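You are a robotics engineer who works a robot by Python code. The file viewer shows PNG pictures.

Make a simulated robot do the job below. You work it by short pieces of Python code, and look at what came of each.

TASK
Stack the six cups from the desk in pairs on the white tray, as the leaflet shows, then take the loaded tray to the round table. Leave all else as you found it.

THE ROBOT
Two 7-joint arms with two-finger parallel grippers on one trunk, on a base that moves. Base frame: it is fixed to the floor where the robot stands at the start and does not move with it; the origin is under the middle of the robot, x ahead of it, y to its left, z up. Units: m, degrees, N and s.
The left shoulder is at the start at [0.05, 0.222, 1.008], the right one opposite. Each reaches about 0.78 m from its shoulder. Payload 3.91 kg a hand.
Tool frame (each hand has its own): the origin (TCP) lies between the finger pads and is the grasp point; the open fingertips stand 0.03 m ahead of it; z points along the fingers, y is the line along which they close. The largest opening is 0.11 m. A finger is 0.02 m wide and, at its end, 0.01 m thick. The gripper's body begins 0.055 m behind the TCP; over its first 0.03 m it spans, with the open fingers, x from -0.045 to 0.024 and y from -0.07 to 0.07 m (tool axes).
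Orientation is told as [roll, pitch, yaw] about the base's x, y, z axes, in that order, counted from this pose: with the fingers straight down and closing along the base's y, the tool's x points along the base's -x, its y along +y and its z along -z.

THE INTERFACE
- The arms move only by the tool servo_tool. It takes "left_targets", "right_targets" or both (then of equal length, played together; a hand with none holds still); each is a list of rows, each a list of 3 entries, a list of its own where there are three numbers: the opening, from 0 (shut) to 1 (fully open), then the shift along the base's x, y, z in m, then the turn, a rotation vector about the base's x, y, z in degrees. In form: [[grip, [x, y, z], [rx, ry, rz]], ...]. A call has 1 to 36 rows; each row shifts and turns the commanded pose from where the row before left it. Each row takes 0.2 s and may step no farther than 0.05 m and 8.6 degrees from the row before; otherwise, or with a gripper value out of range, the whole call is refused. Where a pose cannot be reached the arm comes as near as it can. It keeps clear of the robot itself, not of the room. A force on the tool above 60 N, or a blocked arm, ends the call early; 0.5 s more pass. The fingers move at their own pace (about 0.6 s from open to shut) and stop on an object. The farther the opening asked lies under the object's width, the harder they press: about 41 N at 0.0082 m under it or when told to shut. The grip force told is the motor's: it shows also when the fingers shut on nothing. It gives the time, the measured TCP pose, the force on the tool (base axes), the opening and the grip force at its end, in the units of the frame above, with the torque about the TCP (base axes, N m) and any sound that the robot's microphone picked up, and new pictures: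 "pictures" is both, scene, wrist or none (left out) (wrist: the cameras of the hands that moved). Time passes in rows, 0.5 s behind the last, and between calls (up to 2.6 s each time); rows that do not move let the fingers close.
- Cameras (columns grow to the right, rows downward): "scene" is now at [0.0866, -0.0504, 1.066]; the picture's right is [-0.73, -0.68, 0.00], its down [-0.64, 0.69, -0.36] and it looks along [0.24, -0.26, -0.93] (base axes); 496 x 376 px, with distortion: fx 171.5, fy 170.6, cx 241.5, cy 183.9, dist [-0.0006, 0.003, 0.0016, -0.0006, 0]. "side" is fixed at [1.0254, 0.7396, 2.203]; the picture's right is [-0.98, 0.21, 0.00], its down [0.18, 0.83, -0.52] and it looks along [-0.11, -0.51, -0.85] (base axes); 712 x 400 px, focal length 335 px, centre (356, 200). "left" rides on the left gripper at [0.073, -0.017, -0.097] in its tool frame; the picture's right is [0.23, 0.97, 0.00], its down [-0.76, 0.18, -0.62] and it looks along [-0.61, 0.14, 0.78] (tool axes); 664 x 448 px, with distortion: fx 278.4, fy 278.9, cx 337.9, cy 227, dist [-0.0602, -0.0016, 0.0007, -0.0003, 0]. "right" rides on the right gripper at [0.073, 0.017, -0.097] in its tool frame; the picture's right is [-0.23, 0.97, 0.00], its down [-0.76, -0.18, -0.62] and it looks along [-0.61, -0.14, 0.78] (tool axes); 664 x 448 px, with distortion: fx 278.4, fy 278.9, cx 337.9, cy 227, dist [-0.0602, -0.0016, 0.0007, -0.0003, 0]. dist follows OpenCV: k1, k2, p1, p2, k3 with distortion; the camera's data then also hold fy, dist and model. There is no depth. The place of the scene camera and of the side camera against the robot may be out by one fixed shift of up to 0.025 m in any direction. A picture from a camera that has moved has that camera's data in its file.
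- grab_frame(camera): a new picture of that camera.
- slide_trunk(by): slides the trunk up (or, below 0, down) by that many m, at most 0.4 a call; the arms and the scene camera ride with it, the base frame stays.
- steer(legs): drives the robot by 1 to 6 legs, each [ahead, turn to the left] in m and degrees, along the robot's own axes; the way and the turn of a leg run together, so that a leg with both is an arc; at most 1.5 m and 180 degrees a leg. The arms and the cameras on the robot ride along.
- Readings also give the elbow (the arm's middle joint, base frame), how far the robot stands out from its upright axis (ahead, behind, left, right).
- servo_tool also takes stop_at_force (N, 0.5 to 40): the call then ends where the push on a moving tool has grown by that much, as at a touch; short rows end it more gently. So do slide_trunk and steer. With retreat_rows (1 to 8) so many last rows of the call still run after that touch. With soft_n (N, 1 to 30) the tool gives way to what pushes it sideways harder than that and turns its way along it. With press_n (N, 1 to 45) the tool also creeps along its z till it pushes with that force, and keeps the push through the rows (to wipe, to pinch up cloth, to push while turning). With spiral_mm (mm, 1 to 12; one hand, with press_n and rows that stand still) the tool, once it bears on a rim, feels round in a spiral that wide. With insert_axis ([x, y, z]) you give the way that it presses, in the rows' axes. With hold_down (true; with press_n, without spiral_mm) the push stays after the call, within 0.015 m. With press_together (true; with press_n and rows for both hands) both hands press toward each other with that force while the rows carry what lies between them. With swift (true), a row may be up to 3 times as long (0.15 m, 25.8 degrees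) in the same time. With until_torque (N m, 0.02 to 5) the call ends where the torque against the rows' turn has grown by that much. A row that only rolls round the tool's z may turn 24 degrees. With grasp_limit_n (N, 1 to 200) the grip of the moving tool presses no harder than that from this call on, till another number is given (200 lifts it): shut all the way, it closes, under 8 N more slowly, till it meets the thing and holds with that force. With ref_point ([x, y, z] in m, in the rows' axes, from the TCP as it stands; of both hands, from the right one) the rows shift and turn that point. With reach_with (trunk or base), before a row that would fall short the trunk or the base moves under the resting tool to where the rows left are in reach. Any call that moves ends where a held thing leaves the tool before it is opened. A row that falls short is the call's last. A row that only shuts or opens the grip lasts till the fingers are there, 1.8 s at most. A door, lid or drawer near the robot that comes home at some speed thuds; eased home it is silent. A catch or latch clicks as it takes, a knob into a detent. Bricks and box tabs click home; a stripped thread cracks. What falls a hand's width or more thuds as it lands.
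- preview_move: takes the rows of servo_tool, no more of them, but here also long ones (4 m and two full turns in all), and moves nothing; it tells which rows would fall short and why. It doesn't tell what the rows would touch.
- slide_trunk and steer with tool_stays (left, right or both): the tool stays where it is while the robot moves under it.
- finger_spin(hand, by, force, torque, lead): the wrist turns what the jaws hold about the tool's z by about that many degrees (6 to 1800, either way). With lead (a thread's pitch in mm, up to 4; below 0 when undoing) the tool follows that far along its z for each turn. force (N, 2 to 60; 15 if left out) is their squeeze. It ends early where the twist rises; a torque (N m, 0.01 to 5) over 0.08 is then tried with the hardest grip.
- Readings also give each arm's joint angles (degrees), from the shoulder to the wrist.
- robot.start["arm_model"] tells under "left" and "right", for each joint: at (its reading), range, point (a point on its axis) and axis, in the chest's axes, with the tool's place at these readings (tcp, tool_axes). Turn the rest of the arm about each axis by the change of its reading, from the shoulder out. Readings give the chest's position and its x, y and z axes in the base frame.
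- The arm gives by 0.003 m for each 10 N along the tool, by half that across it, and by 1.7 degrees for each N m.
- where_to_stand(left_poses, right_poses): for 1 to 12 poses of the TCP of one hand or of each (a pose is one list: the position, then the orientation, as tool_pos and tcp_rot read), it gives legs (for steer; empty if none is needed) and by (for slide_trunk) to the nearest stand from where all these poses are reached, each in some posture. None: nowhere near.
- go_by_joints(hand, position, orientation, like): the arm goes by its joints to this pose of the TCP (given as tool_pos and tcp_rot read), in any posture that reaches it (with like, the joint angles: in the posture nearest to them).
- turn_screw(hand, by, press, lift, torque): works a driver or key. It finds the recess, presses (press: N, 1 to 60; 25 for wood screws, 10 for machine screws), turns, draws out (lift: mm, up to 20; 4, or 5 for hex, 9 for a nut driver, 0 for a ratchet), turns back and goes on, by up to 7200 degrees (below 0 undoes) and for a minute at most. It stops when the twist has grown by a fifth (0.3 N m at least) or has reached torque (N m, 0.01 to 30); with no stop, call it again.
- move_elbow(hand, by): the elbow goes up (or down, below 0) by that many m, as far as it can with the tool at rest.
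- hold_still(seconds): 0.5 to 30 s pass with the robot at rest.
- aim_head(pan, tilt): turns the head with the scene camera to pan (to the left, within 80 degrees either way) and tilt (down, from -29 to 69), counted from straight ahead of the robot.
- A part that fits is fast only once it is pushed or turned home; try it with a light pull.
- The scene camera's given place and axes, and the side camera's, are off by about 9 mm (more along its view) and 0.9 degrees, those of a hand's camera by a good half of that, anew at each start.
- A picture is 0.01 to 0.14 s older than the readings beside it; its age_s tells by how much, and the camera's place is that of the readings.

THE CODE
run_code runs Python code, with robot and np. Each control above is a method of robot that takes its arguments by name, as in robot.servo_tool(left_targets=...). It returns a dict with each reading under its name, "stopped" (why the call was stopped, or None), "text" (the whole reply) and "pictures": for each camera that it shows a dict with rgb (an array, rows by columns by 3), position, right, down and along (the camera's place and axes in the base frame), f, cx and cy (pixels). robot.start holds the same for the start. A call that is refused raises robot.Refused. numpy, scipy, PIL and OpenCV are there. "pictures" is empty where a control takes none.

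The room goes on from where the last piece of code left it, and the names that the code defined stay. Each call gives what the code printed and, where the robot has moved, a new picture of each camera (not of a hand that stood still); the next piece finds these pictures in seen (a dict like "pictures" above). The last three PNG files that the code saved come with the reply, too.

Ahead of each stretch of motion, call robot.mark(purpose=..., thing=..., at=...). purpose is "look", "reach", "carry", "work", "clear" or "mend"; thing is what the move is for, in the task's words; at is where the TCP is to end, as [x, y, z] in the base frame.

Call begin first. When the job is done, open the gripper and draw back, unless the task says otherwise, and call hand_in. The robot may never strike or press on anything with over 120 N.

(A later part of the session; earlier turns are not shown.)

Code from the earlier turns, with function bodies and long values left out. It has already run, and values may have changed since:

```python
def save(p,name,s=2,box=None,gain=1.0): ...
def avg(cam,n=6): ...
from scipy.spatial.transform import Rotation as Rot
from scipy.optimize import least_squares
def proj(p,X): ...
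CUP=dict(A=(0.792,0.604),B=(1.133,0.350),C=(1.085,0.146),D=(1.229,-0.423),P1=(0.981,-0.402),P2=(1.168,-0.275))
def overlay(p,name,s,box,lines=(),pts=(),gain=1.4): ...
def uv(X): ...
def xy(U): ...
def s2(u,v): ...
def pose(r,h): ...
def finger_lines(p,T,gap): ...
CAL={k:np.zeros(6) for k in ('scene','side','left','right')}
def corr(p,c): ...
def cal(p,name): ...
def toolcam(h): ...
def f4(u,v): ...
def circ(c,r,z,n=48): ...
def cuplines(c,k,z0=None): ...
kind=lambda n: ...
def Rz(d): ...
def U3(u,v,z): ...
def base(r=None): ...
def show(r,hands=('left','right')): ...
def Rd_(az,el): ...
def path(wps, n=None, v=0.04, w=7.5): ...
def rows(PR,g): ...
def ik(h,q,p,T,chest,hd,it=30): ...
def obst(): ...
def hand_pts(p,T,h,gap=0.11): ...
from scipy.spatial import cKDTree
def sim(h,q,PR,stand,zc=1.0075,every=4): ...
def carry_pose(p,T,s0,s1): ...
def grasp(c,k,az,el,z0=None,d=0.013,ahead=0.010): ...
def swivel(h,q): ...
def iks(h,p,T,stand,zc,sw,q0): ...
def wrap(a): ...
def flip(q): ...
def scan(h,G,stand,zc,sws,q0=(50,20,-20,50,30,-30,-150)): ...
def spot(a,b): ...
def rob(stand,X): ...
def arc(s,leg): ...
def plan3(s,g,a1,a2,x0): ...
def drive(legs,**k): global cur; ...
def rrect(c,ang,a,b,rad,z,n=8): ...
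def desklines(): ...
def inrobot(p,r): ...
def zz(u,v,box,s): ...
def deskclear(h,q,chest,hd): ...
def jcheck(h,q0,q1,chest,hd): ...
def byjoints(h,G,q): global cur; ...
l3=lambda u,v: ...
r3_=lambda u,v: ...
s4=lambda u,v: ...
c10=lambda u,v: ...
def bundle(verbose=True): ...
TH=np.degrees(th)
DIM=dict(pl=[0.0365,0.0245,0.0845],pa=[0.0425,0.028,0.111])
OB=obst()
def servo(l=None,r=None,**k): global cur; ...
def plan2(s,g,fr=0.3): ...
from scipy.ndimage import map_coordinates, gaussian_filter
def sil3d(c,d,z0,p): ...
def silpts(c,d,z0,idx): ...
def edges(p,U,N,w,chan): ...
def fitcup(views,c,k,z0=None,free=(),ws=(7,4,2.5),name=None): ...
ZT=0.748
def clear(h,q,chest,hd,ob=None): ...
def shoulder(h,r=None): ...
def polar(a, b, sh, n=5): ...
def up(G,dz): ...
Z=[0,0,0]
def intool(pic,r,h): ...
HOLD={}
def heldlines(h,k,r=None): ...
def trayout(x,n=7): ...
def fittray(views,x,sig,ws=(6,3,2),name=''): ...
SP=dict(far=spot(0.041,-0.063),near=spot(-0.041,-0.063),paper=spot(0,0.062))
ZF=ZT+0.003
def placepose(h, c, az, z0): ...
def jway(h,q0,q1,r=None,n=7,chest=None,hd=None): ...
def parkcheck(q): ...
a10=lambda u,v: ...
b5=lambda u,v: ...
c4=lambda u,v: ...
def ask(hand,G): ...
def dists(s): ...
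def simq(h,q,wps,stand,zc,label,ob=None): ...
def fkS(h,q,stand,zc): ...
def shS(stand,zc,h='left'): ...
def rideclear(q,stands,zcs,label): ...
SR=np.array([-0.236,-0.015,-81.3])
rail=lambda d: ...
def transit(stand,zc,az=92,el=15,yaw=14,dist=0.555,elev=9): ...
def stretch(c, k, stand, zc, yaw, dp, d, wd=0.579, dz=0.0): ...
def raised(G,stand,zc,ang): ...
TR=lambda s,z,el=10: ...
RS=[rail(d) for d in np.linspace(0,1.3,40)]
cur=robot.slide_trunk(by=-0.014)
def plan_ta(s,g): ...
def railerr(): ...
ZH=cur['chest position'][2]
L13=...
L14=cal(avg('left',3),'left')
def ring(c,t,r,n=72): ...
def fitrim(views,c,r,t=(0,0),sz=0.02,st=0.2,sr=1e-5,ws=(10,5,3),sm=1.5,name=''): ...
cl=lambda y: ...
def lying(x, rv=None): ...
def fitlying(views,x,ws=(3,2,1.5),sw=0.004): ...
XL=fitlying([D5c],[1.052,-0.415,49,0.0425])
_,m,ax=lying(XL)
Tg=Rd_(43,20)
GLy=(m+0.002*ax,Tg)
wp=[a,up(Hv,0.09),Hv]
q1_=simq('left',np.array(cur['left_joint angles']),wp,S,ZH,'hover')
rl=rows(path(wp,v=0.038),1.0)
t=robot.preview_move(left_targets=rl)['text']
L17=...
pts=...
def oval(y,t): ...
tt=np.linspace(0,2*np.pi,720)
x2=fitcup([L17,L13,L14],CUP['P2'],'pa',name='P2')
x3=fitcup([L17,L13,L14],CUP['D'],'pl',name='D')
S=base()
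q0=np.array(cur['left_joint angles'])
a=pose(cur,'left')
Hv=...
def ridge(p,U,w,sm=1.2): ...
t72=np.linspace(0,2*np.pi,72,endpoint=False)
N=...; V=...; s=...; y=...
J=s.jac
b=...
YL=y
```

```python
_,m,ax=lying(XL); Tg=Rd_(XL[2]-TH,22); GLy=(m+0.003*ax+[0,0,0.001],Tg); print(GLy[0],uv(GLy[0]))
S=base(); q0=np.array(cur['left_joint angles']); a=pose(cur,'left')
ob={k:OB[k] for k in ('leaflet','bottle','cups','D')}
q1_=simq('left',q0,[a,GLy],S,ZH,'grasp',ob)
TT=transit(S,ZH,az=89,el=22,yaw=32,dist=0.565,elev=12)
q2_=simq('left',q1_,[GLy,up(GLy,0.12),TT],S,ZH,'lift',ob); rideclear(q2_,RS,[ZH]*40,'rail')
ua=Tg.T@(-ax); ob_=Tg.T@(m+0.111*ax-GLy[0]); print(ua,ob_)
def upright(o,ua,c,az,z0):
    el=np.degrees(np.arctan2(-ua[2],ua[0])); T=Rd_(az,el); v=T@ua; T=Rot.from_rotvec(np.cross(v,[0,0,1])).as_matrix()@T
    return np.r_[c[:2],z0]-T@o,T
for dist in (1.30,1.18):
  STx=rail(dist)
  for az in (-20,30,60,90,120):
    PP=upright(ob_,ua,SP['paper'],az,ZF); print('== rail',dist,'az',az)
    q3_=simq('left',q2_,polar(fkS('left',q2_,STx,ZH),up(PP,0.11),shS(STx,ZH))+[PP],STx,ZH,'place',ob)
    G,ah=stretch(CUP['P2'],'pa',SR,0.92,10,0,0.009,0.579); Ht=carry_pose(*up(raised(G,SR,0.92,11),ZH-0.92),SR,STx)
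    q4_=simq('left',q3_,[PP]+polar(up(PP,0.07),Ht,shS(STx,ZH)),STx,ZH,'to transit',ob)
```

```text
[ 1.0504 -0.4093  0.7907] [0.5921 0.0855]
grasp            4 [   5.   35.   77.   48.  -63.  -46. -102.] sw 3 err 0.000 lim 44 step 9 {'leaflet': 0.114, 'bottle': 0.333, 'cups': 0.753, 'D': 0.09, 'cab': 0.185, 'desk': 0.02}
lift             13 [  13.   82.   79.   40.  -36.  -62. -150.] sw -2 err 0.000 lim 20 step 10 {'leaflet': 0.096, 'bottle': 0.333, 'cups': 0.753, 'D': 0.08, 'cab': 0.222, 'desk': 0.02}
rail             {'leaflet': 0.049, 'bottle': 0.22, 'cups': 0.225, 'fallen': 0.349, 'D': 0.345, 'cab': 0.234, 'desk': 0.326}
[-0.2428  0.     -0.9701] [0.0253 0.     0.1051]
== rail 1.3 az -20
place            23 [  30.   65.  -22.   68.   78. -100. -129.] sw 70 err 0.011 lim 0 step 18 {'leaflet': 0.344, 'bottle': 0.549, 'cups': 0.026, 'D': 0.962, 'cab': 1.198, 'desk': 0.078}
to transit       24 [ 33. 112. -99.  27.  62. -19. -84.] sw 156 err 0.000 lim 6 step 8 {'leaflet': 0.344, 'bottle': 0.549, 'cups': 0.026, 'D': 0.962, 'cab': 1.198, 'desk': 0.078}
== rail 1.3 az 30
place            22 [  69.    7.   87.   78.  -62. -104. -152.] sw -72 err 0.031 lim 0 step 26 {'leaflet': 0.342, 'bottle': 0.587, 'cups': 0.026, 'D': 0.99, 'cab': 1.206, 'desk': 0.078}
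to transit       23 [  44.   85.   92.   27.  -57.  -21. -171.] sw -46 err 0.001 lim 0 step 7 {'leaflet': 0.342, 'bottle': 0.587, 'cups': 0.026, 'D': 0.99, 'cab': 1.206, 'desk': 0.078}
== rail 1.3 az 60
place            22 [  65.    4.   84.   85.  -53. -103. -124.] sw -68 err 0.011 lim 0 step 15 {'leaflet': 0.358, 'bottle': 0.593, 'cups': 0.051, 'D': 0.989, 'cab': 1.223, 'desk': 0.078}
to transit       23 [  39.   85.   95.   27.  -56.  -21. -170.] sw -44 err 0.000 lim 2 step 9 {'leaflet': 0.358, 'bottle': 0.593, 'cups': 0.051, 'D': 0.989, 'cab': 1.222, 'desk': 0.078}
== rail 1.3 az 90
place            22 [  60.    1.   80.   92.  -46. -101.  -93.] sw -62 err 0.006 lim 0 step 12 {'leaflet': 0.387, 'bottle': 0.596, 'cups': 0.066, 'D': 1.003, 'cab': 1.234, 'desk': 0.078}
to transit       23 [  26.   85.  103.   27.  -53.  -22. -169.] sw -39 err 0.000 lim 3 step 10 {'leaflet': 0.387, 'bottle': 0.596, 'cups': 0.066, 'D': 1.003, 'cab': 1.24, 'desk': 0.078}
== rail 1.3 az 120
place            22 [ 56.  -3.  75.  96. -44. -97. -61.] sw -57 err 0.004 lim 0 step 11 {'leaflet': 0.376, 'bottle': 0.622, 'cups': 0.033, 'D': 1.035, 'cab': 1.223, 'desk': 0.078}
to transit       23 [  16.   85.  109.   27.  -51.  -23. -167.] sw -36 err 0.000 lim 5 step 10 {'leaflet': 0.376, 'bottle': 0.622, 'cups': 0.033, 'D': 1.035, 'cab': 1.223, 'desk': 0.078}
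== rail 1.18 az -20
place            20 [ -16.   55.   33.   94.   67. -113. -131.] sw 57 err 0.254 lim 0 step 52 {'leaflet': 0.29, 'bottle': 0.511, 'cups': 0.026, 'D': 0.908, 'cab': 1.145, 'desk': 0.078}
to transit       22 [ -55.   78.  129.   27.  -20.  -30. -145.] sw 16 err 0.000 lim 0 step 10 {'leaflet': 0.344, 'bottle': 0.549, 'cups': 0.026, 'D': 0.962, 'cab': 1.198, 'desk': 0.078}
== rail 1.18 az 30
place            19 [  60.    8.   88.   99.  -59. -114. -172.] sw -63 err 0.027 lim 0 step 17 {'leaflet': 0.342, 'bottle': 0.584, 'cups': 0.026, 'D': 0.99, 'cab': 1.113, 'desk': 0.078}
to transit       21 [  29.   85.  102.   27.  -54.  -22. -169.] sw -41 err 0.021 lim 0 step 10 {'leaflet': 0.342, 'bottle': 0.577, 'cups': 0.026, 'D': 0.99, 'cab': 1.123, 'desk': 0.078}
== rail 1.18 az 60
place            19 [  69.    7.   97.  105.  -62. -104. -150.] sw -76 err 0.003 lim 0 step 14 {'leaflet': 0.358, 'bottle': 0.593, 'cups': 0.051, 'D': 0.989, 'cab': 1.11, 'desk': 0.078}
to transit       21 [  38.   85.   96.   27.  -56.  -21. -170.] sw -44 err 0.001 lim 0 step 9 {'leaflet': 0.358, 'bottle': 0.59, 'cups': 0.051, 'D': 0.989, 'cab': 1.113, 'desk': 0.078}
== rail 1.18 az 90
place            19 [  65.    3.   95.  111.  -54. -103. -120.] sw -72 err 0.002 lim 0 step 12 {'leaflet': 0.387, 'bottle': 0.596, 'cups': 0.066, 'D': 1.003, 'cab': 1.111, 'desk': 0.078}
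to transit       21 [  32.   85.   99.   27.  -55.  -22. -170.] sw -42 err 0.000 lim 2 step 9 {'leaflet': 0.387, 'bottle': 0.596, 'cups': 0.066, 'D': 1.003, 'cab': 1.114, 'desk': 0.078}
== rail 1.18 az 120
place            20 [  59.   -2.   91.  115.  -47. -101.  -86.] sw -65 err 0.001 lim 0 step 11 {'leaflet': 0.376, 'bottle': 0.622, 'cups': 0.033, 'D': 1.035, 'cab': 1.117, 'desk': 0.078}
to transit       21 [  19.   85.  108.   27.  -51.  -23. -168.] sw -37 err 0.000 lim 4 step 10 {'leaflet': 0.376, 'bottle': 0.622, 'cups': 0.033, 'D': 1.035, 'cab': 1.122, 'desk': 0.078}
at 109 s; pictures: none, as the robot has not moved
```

```python
import inspect
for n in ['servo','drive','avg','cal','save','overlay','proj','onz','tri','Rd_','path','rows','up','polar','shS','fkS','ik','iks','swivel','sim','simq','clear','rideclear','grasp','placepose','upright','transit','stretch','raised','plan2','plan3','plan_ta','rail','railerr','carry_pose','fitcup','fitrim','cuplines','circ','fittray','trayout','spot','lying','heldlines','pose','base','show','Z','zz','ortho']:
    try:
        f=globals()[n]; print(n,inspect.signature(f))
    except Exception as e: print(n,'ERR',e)
print(GLy); print(OB.keys() if isinstance(OB,dict) else OB); print(XL); print(HOLD); print(SP); print(CUP); print(DIM); print(S if 'S' in globals() else None, base())
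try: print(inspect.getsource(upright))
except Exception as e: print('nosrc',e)
```

```text
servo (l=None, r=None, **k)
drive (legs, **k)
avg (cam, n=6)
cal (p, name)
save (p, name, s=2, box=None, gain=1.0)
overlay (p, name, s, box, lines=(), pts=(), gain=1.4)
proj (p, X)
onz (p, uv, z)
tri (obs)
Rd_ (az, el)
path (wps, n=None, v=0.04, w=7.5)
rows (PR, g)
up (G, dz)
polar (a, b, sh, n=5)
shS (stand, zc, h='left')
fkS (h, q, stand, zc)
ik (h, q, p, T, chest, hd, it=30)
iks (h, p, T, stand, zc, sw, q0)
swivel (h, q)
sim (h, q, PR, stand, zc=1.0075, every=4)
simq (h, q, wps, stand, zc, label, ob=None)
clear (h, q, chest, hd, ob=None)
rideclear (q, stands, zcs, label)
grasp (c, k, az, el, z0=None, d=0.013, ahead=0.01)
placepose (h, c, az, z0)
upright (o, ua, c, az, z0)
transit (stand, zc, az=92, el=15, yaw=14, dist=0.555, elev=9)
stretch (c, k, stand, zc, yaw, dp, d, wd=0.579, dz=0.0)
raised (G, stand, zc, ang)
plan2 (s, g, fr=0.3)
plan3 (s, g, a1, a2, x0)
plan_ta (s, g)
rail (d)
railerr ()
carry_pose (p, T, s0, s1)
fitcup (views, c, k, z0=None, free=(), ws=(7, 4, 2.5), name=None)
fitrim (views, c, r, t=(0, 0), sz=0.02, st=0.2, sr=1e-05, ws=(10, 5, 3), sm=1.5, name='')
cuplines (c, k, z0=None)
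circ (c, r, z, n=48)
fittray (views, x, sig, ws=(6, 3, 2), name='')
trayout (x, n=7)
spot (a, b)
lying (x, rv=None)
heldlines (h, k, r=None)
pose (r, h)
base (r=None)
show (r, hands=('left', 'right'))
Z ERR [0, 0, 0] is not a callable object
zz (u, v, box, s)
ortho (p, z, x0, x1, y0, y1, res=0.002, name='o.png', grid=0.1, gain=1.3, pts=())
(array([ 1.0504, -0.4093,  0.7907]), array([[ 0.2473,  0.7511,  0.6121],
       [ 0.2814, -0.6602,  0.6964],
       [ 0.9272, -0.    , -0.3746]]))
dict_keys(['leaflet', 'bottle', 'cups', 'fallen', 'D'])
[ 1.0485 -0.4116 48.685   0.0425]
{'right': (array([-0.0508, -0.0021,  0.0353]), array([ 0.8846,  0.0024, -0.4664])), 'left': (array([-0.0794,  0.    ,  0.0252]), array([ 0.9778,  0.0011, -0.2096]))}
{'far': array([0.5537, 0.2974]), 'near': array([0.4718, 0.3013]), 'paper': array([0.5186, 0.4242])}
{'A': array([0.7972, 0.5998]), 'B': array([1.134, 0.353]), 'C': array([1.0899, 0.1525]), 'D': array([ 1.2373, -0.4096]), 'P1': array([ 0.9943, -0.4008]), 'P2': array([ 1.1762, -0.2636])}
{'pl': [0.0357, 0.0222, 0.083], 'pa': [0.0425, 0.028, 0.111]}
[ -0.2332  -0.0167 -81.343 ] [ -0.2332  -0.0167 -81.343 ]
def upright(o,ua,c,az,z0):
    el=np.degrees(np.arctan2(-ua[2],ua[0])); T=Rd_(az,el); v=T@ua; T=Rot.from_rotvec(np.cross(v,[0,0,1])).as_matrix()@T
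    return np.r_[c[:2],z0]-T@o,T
at 109 s; pictures: none, as the robot has not moved
```

```python
pl=avg('left',4); save(pl,'l.png',2)
ps=avg('scene',4); save(ps,'s.png',2)
pd=avg('side',3); save(pd,'d.png',2)
```

```text
at 109 s; pictures: l.png, s.png, d.png
```

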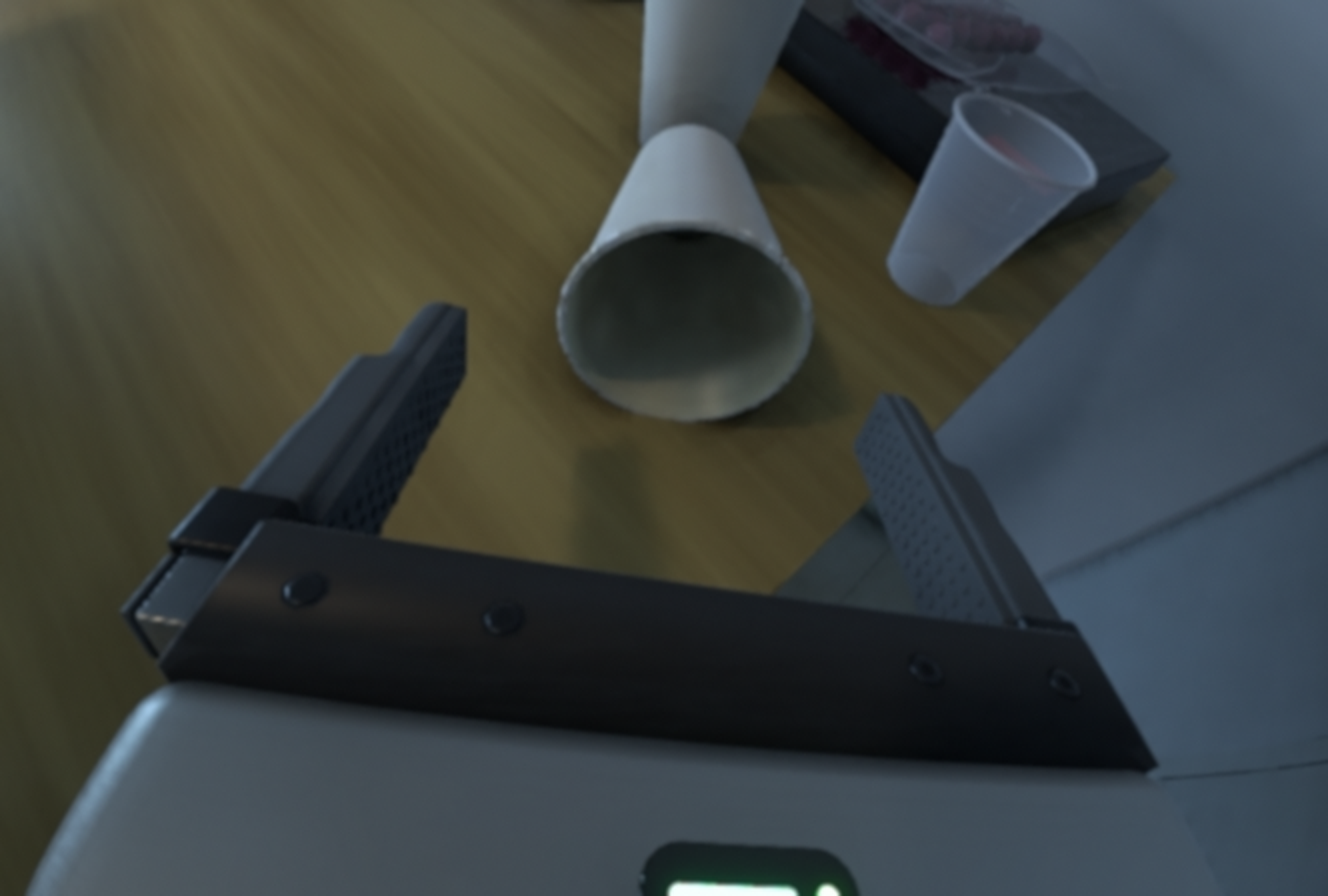

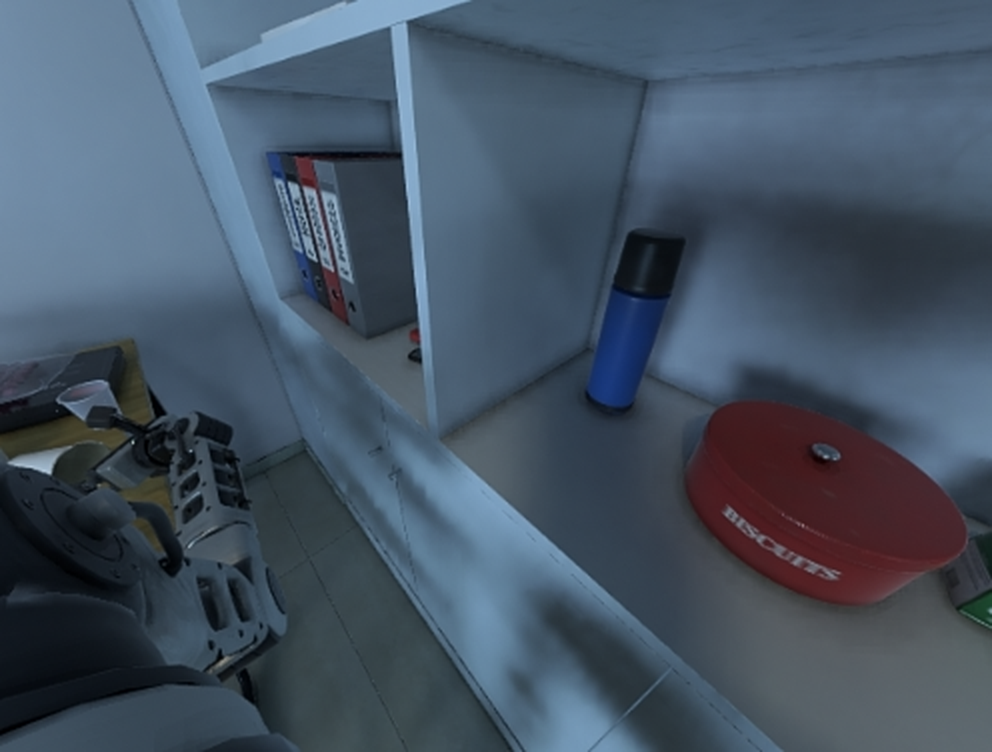

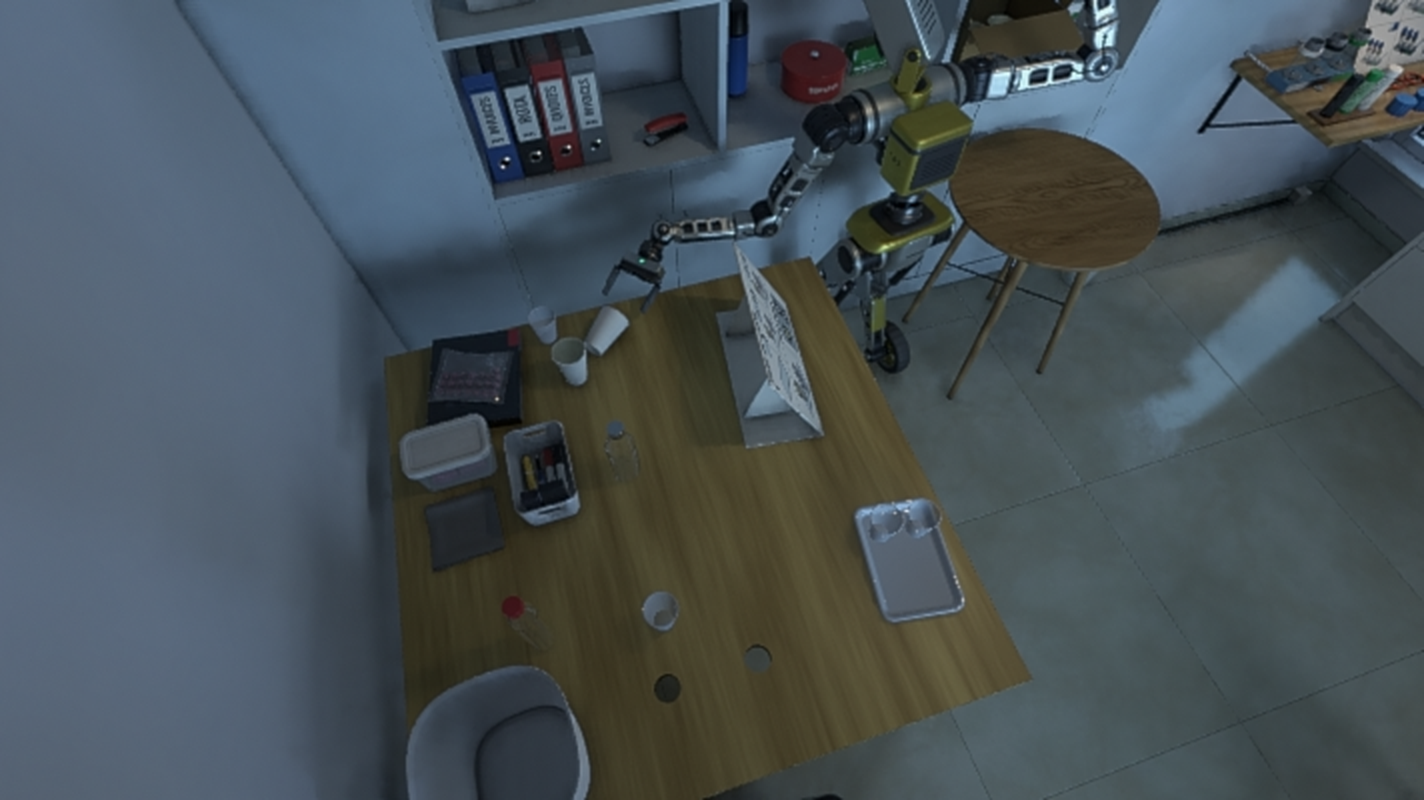

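```python
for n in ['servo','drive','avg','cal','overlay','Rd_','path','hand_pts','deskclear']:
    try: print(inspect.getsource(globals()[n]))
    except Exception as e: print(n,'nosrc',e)
L,m,ax=lying(XL); print(m,ax)
def fingerlines(G,gap):
    p,T=G; out=[]
    for s in (1,-1):
        out.append(np.array([p+T@np.array(x) for x in [(-.01,s*gap/2,-.03),(-.01,s*gap/2,.03),(.01,s*gap/2,.03),(.01,s*gap/2,-.03),(-.01,s*gap/2,-.03)]]))
    return out
overlay(pl,'o.png',2,None,lines=L+fingerlines(GLy,0.11)+fingerlines(pose(cur,'left'),0.11))
```

```text
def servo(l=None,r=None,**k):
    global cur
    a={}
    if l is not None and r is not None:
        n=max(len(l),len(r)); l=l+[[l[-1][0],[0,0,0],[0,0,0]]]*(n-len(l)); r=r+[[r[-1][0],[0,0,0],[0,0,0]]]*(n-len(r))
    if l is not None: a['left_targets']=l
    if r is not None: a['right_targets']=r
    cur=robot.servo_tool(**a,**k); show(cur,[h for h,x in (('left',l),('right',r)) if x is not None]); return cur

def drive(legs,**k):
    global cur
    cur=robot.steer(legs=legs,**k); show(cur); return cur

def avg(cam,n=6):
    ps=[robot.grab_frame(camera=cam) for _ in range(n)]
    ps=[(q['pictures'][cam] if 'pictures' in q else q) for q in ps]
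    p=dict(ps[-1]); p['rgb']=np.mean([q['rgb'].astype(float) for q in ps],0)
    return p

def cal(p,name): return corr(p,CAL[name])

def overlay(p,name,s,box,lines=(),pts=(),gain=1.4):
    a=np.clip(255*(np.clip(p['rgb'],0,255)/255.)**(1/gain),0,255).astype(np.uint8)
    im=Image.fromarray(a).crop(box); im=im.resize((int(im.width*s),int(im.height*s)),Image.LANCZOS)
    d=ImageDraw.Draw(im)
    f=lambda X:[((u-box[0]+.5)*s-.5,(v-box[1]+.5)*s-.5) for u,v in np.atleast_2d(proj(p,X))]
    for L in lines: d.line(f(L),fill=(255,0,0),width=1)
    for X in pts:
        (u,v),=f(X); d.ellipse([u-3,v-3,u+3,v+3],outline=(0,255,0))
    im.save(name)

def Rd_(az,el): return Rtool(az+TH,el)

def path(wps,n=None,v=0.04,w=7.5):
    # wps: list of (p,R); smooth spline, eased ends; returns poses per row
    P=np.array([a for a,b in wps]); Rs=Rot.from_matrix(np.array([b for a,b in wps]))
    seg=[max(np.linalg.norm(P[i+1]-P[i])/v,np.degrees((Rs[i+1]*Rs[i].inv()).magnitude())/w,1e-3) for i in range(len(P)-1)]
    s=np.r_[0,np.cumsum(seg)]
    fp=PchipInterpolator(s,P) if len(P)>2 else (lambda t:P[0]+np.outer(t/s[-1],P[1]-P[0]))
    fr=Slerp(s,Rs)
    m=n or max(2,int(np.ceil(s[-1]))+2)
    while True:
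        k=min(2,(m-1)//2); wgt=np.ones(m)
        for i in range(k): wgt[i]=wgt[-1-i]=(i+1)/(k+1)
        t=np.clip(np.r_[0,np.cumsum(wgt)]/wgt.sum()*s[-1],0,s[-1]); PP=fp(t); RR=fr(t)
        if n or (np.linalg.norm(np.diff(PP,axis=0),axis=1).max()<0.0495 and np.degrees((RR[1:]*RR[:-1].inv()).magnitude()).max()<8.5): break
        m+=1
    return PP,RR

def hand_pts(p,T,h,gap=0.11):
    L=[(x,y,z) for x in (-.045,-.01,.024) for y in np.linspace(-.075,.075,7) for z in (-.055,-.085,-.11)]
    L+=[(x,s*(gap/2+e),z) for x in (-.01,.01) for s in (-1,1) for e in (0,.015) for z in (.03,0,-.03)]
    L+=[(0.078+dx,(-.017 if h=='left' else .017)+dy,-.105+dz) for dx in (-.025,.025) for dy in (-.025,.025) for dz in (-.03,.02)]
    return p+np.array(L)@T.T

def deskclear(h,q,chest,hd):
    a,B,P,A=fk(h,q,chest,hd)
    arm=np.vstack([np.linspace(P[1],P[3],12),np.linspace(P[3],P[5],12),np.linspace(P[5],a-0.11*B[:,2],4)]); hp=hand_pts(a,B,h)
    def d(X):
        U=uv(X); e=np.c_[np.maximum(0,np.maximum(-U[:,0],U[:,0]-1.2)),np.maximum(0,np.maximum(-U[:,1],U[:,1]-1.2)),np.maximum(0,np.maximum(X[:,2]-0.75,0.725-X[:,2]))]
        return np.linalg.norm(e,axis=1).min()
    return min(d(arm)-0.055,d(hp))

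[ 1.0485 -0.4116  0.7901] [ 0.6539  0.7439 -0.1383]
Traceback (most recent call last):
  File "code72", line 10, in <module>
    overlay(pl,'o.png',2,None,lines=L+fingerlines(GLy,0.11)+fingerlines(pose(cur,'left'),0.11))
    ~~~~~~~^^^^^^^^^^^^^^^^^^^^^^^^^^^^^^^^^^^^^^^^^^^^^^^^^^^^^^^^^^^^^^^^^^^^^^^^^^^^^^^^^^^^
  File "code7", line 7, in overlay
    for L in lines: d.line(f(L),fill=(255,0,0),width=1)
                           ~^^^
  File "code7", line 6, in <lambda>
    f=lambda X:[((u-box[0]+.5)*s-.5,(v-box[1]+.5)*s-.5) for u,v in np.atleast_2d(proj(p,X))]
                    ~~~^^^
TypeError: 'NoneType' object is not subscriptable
at 109 s; pictures: none, as the robot has not moved
```

```python
print(CAL.keys())
plc=cal(pl,'left')
overlay(plc,'o.png',2,(0,0,664,448),lines=L+fingerlines(GLy,0.11)+fingerlines(pose(cur,'left'),0.11))
show(cur)
G0=pose(cur,'left'); print(GLy[0]-G0[0], G0[1].T@(GLy[0]-G0[0]))
print(robot.preview_move(left_targets=rows(path([G0,GLy],v=0.025),1.0))['text'][:600])
```

```text
dict_keys(['scene', 'side', 'left', 'right'])
t 108.6 stopped None base(desk) [ -0.2332  -0.0167 -81.343 ] chest z 1.1496 out [0.293, 0.293, 0.835, 0.563]
  left xyz [ 1.0035 -0.4575  0.8197] uv [0.5408 0.042 ] az,el [43.  19.8] ytilt 0.0 gap 0.11 grip 0.0 F [0.0, 0.1, 0.2]
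     q [7.2, 20.7, 74.6, 73.1, -62.6, -53.7, -112.0] elbow uvz [ 0.1224 -0.0506  0.8793]
  right xyz [-0.1545 -0.7668  1.6345] uv [-0.6413 -0.156 ] az,el [-85.3 -76.8] ytilt 5.9 gap 0.0974 grip 0.1 F [-0.2, -0.1, -1.1]
     q [80.0, 114.3, -4.2, 112.0, -2.5, -21.7, -93.9] elbow uvz [-0.7316 -0.0238  1.1891]
  ** left joints allow a turn about the tool's z of [130.0, -290.0]
  ** stops so far 2
[ 0.0469  0.0482 -0.029 ] [-0.0046  0.0031  0.073 ]
every row is in reach
at 109 s; pictures: scene, side, o.png
```

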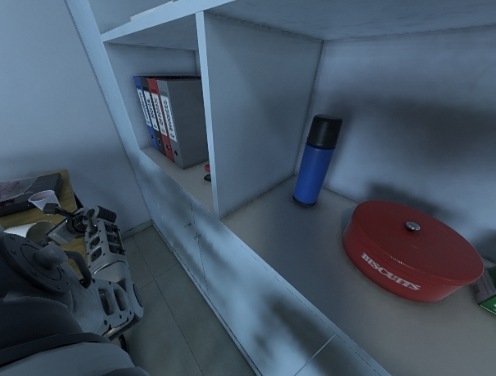

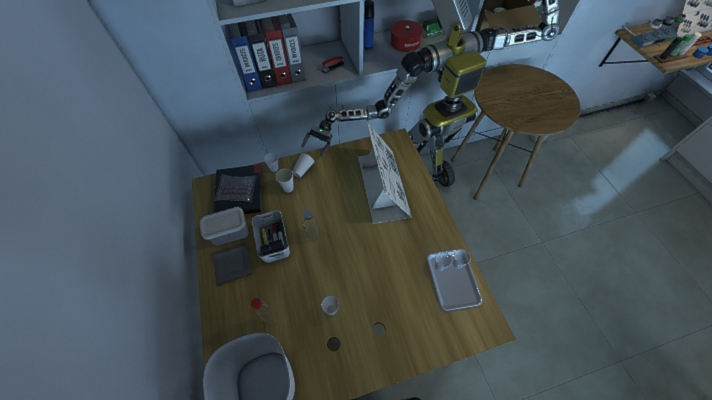

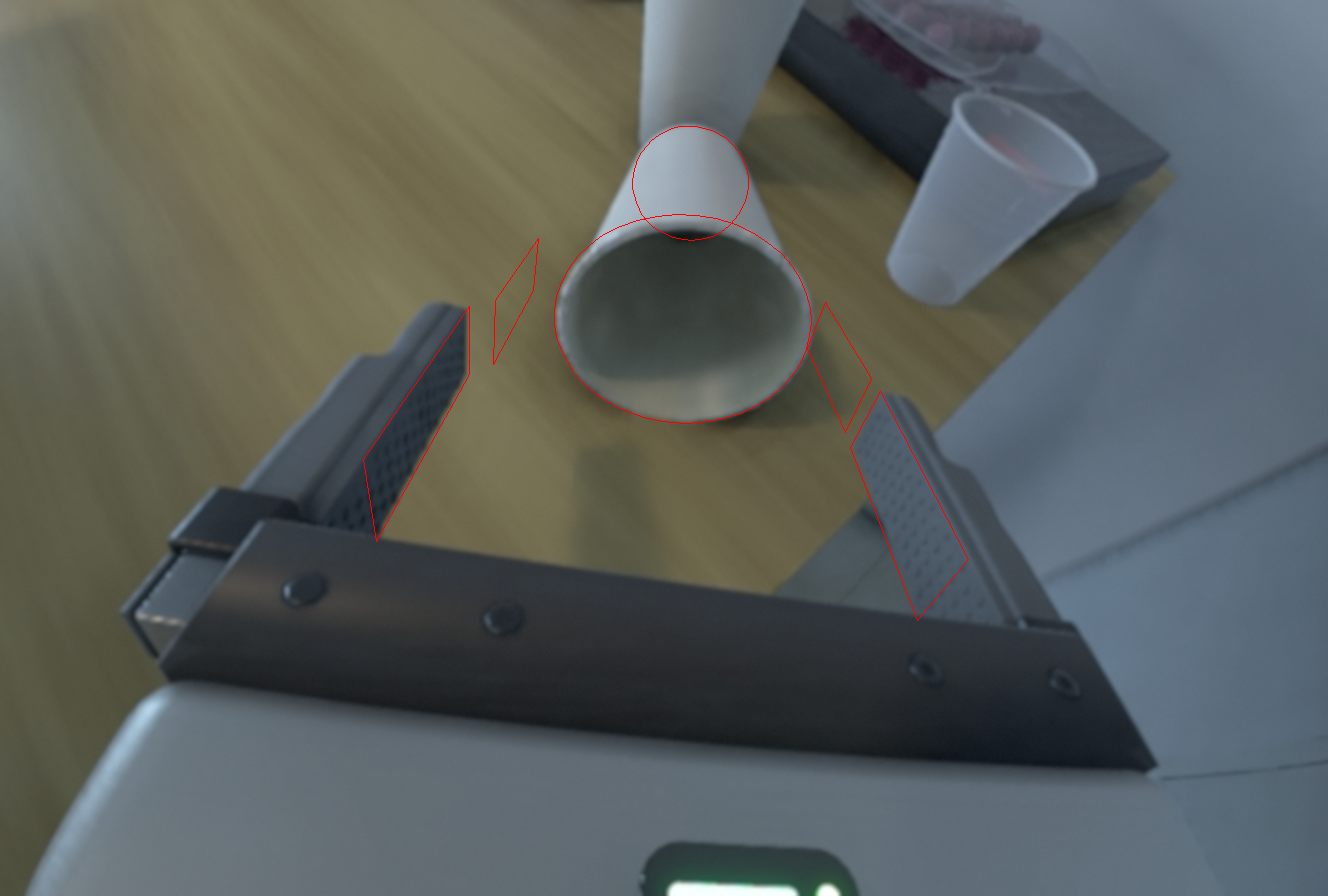

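```python
robot.mark(purpose="mend",thing="fallen paper cup",at=[float(x) for x in GLy[0]])
R_=rows(path([G0,GLy],v=0.022),1.0)+[[0.0,Z,Z]]*3
servo(l=R_,grasp_limit_n=2)
pl=cal(avg('left',4),'left'); overlay(pl,'o.png',2,(0,0,664,448),lines=L)
```

```text
t 112.9 stopped None base(desk) [ -0.2332  -0.0167 -81.343 ] chest z 1.1496 out [0.293, 0.293, 0.884, 0.563]
  left xyz [ 1.0504 -0.4107  0.791 ] uv [0.5919 0.0842] az,el [43.5 22. ] ytilt -0.3 gap 0.0777 grip 6.4 F [0.5, 0.0, 0.4]
     q [4.9, 34.5, 76.4, 48.6, -63.0, -46.6, -102.4] elbow uvz [ 0.179  -0.0269  0.9155]
  ** left_mean force [-0.22, -0.33, -0.19]
  ** right_mean force [-0.19, 0.08, 0.07]
  ** left joints allow a turn about the tool's z of [120.0, -280.0]
  ** stops so far 2
at 113 s; pictures: scene, left, side, o.png
```

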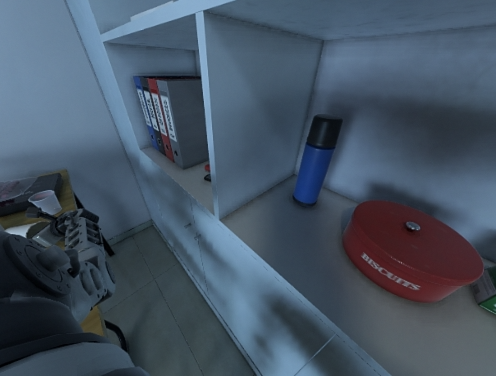

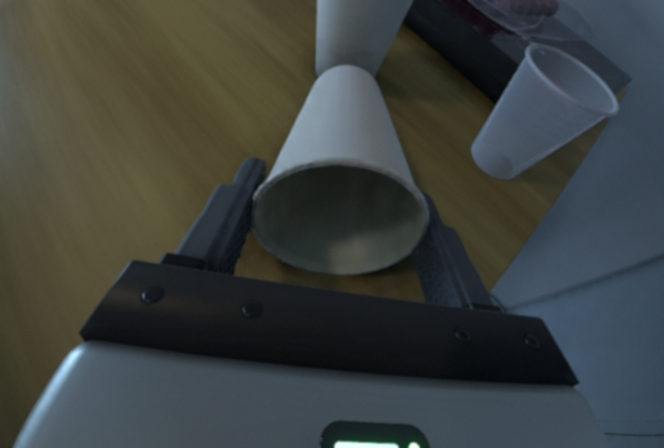

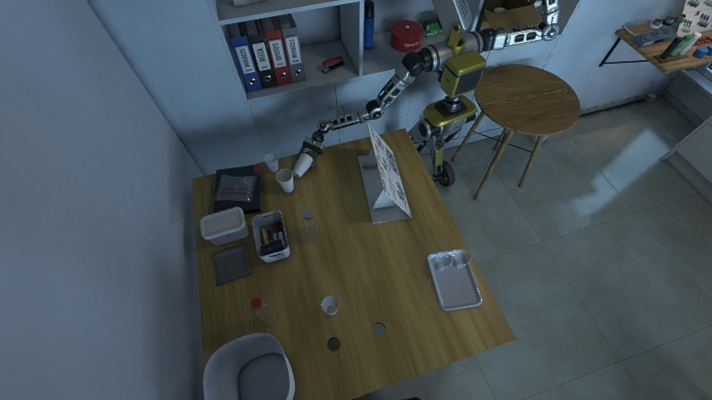

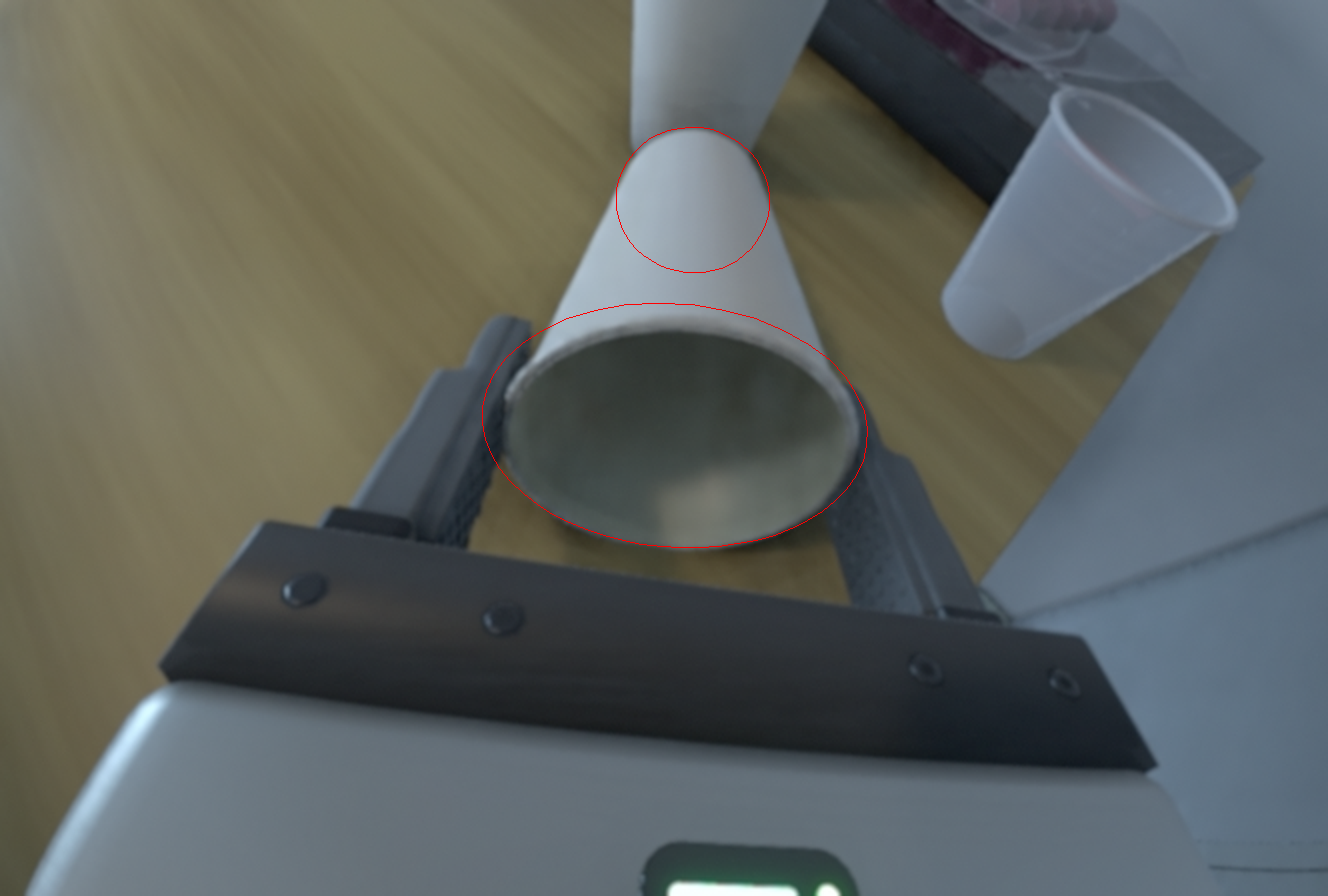

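```python
g=robot.grab_frame(camera='left'); print(g.keys()); print(g.get('text','')[:1500])
print(cur['text'][:1500])
```

```text
dict_keys(['stopped', 'text', 'taken', 'pictures'])
taken
time: 112.9
left_tool_pos: [1.0504, -0.4107, 0.791]
left_tcp_rot: [-0.7, 68.0, -131.8]
left_force: [0.5, 0.0, 0.4]
left_mean force: [-0.22, -0.33, -0.19]
left_moment: [0.0, -0.01, 0.07]
left_finger_gap: 0.0777
left_grasp_force: 6.4
left_joint angles: [4.9, 34.5, 76.4, 48.6, -63.0, -46.6, -102.4]
left_elbow: [0.6499, -0.5604, 0.9155]
right_tool_pos: [-0.1545, -0.7668, 1.6345]
right_tcp_rot: [174.0, 11.8, -107.1]
right_force: [0.0, 0.3, -0.1]
right_mean force: [-0.19, 0.08, 0.07]
right_moment: [0.01, 0.0, 0.02]
right_finger_gap: 0.0974
right_grasp_force: 0.0
right_joint angles: [80.0, 114.3, -4.2, 112.0, -2.5, -21.7, -93.9]
right_elbow: [-0.2569, -0.6437, 1.1891]
left joints allow a turn about the tool's z of: [120.0, -280.0]
trunk travel left (down, up): [-0.391, 0.092]
robot x, y, heading: [0.2385, -0.5894, -75.9]
stands out: [0.293, 0.293, 0.884, 0.563]
chest position: [0.2378, -0.587, 1.1496]
chest axes: [[0.2435, -0.9699, 0.0], [0.9699, 0.2435, 0.0], [0.0, 0.0, 1.0]]
head pan, tilt: [38.0, 35.0]
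stops so far: 2
at 113 s; pictures: none, as the robot has not moved
```

```python
cur=robot.hold_still(seconds=0.5); show(cur,('left',))
```

```text
t 113.4 stopped None base(desk) [ -0.2332  -0.0167 -81.343 ] chest z 1.1496 out [0.293, 0.293, 0.884, 0.563]
  left xyz [ 1.0504 -0.4107  0.7909] uv [0.5919 0.0842] az,el [43.5 22. ] ytilt -0.3 gap 0.0767 grip 1.5 F [0.5, 1.0, 0.3]
     q [4.9, 34.5, 76.4, 48.6, -63.0, -46.6, -102.4] elbow uvz [ 0.179  -0.0269  0.9155]
  ** left_mean force [-0.54, -0.23, 0.18]
  ** right_mean force [-0.17, 0.1, 0.11]
  ** stops so far 2
at 113 s; pictures: scene, side
```

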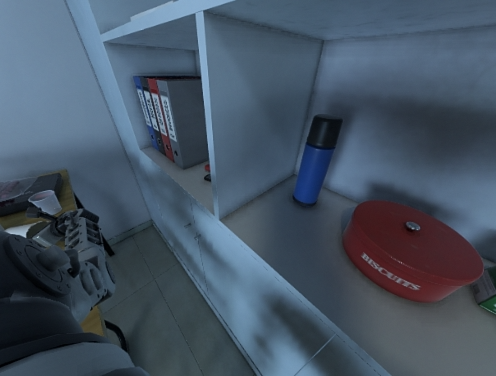

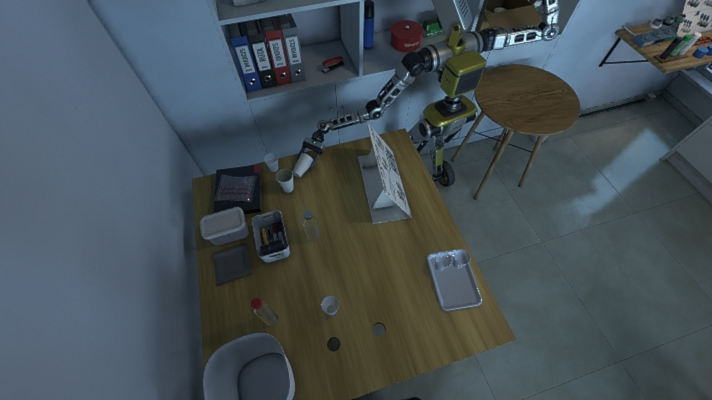

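```python
OB.pop('fallen',None)
G1=pose(cur,'left'); GU=up(GLy,0.12)
robot.mark(purpose="carry",thing="paper cup",at=[float(x) for x in GU[0]])
servo(l=rows(path([G1,GU],v=0.025),0.0))
pl=cal(avg('left',4),'left'); save(pl,'l.png',2)
pd=cal(avg('side',3),'side'); save(pd,'d.png',5,box=(250,100,400,220),gain=1.3)
```

```text
t 115.4 stopped None base(desk) [ -0.2332  -0.0167 -81.343 ] chest z 1.1495 out [0.293, 0.293, 0.882, 0.563]
  left xyz [ 1.0485 -0.4089  0.9122] uv [0.5902 0.0861] az,el [43.1 22.1] ytilt 0.2 gap 0.0723 grip 2.9 F [-0.1, 0.6, 0.5]
     q [8.8, 34.3, 80.3, 72.2, -50.8, -56.6, -130.5] elbow uvz [ 0.1829 -0.0426  0.9163]
  ** left joints allow a turn about the tool's z of [90.0, -320.0]
  ** stops so far 2
at 115 s; pictures: scene, left, side, l.png, d.png
```

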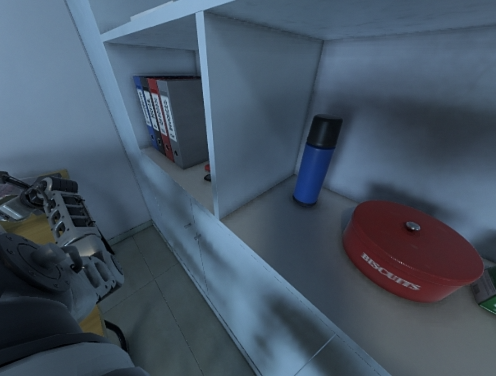

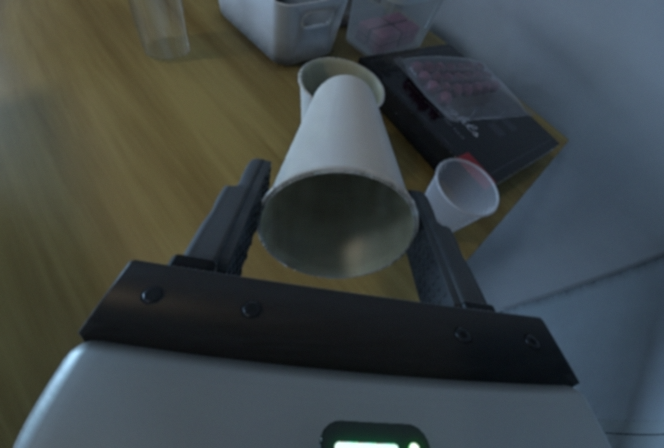

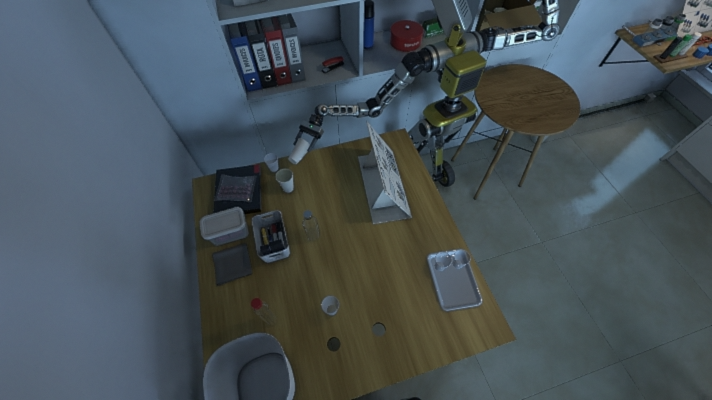

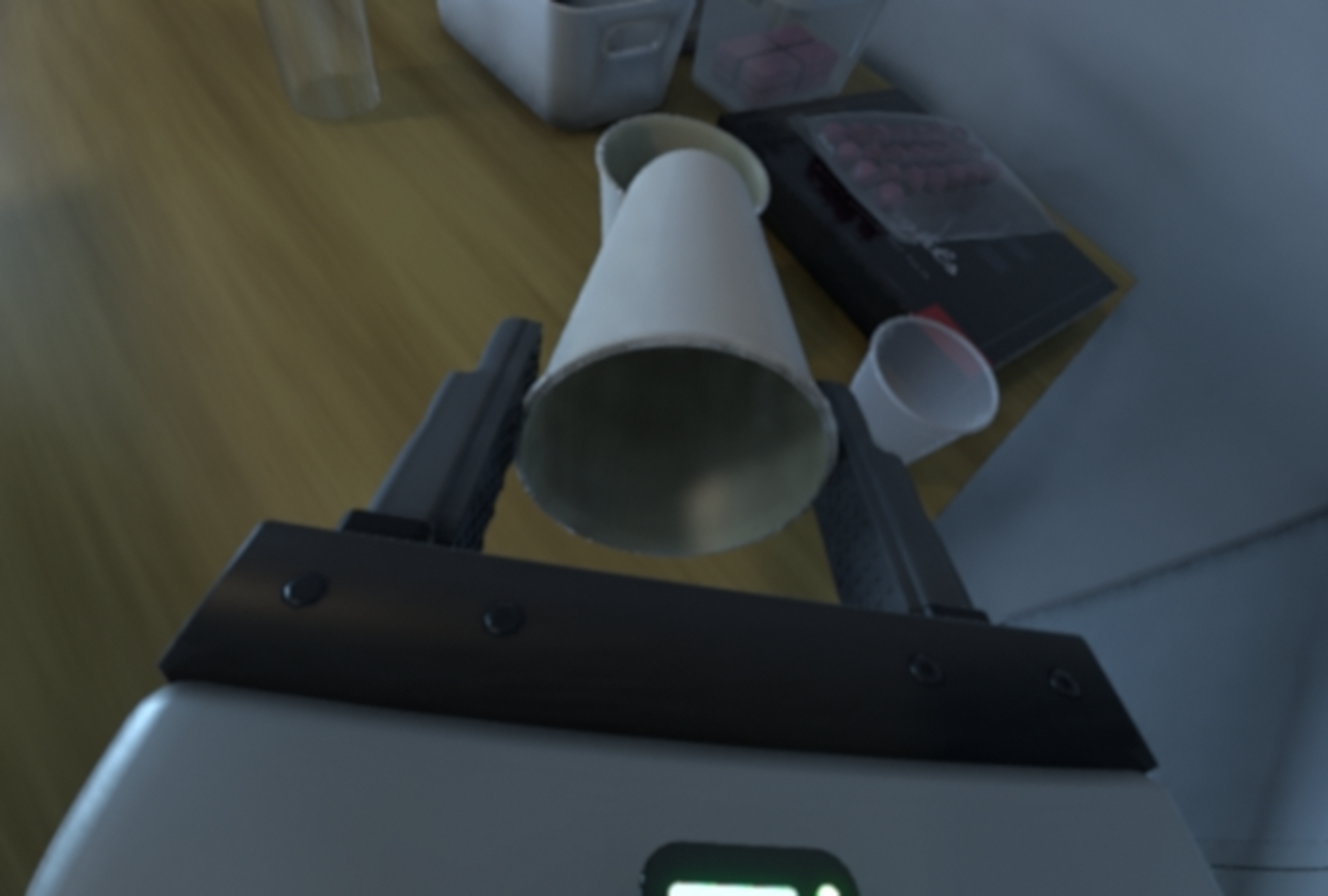

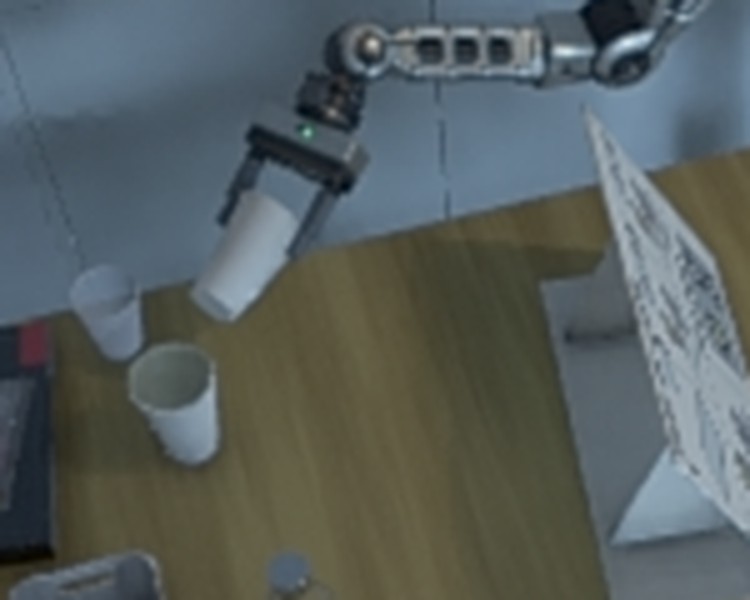

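```python
def inhand(p,G,x0,name='ih.png',k='pa',draw=True):
    pass
G=pose(cur,'left'); q0=np.array(cur['left_joint angles'])
def cupin(G,m,pit,yaw=0,ry=0.038,rx=0.0425,k='pa'):
    # m: mouth centre in tool frame; pit: axis mouth->base, angle from tool z toward tool -x (deg)
    p,T=G; a=np.radians(pit); y=np.radians(yaw); ax=np.array([-np.sin(a)*np.cos(y),np.sin(y),np.cos(a)*np.cos(y)]); e1=np.array([0,1.,0]); e1-=ax*(e1@ax); e1/=np.linalg.norm(e1); e2=np.cross(ax,e1); t=np.linspace(0,2*np.pi,49)[:,None]; d=DIM[k]
    m=np.array(m); return [p+(m+ry*np.cos(t)*e1+rx*np.sin(t)*e2)@T.T,p+(m+d[2]*ax+d[1]*(np.cos(t)*e1+np.sin(t)*e2))@T.T],ax
# hand-picked outline points (2x picture): rim outer edge, and the base's top edge
rimpx=np.array([(680,333),(600,342),(545,375),(518,450),(540,505),(600,543),(680,555),(760,540),(820,490),(838,430),(810,378),(750,342)])/2-0.25
basepx=np.array([(688,149),(660,155),(640,172),(720,157),(742,180)])/2-0.25
def fitheld(p,G,rimpx,basepx,x0,k='pa'):
    def f(x):
        Ls,ax=cupin(G,x[:3],x[3],x[4],x[5],x[6],k); out=[]
        for Lx,P in zip(Ls,(rimpx,basepx)):
            U=proj(p,Lx); U=np.array([np.interp(np.linspace(0,48,960),np.arange(49),U[:,i]) for i in (0,1)]).T
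            out+=list(cKDTree(U).query(P)[0])
        return np.r_[out,(x[6]-x0[6])/0.001,(x[5]-x0[5])/0.002]
    s=least_squares(f,x0,x_scale=[.001,.001,.001,1,1,.001,.001],diff_step=None); print(s.x,np.abs(s.fun).round(1)); return s.x
xh=fitheld(pl,G,rimpx,basepx,np.array([0,0,-0.003,-10,0,0.039,0.0425]))
Ls,ax=cupin(G,xh[:3],*xh[3:]); overlay(pl,'o.png',2,(0,0,664,448),lines=Ls); print(ax)
overlay(pd,'o2.png',6,(250,100,400,220),lines=Ls)
```

```text
[ -0.0091   0.002    0.0051 -12.8664  -0.6365   0.0377   0.0426] [1.4 0.8 1.  1.4 0.6 0.5 0.1 0.5 1.2 0.5 0.3 0.1 1.6 0.7 2.  1.1 2.  0.1 0.6]
[ 0.2227 -0.0111  0.9748]
at 115 s; pictures: o.png, o2.png
```

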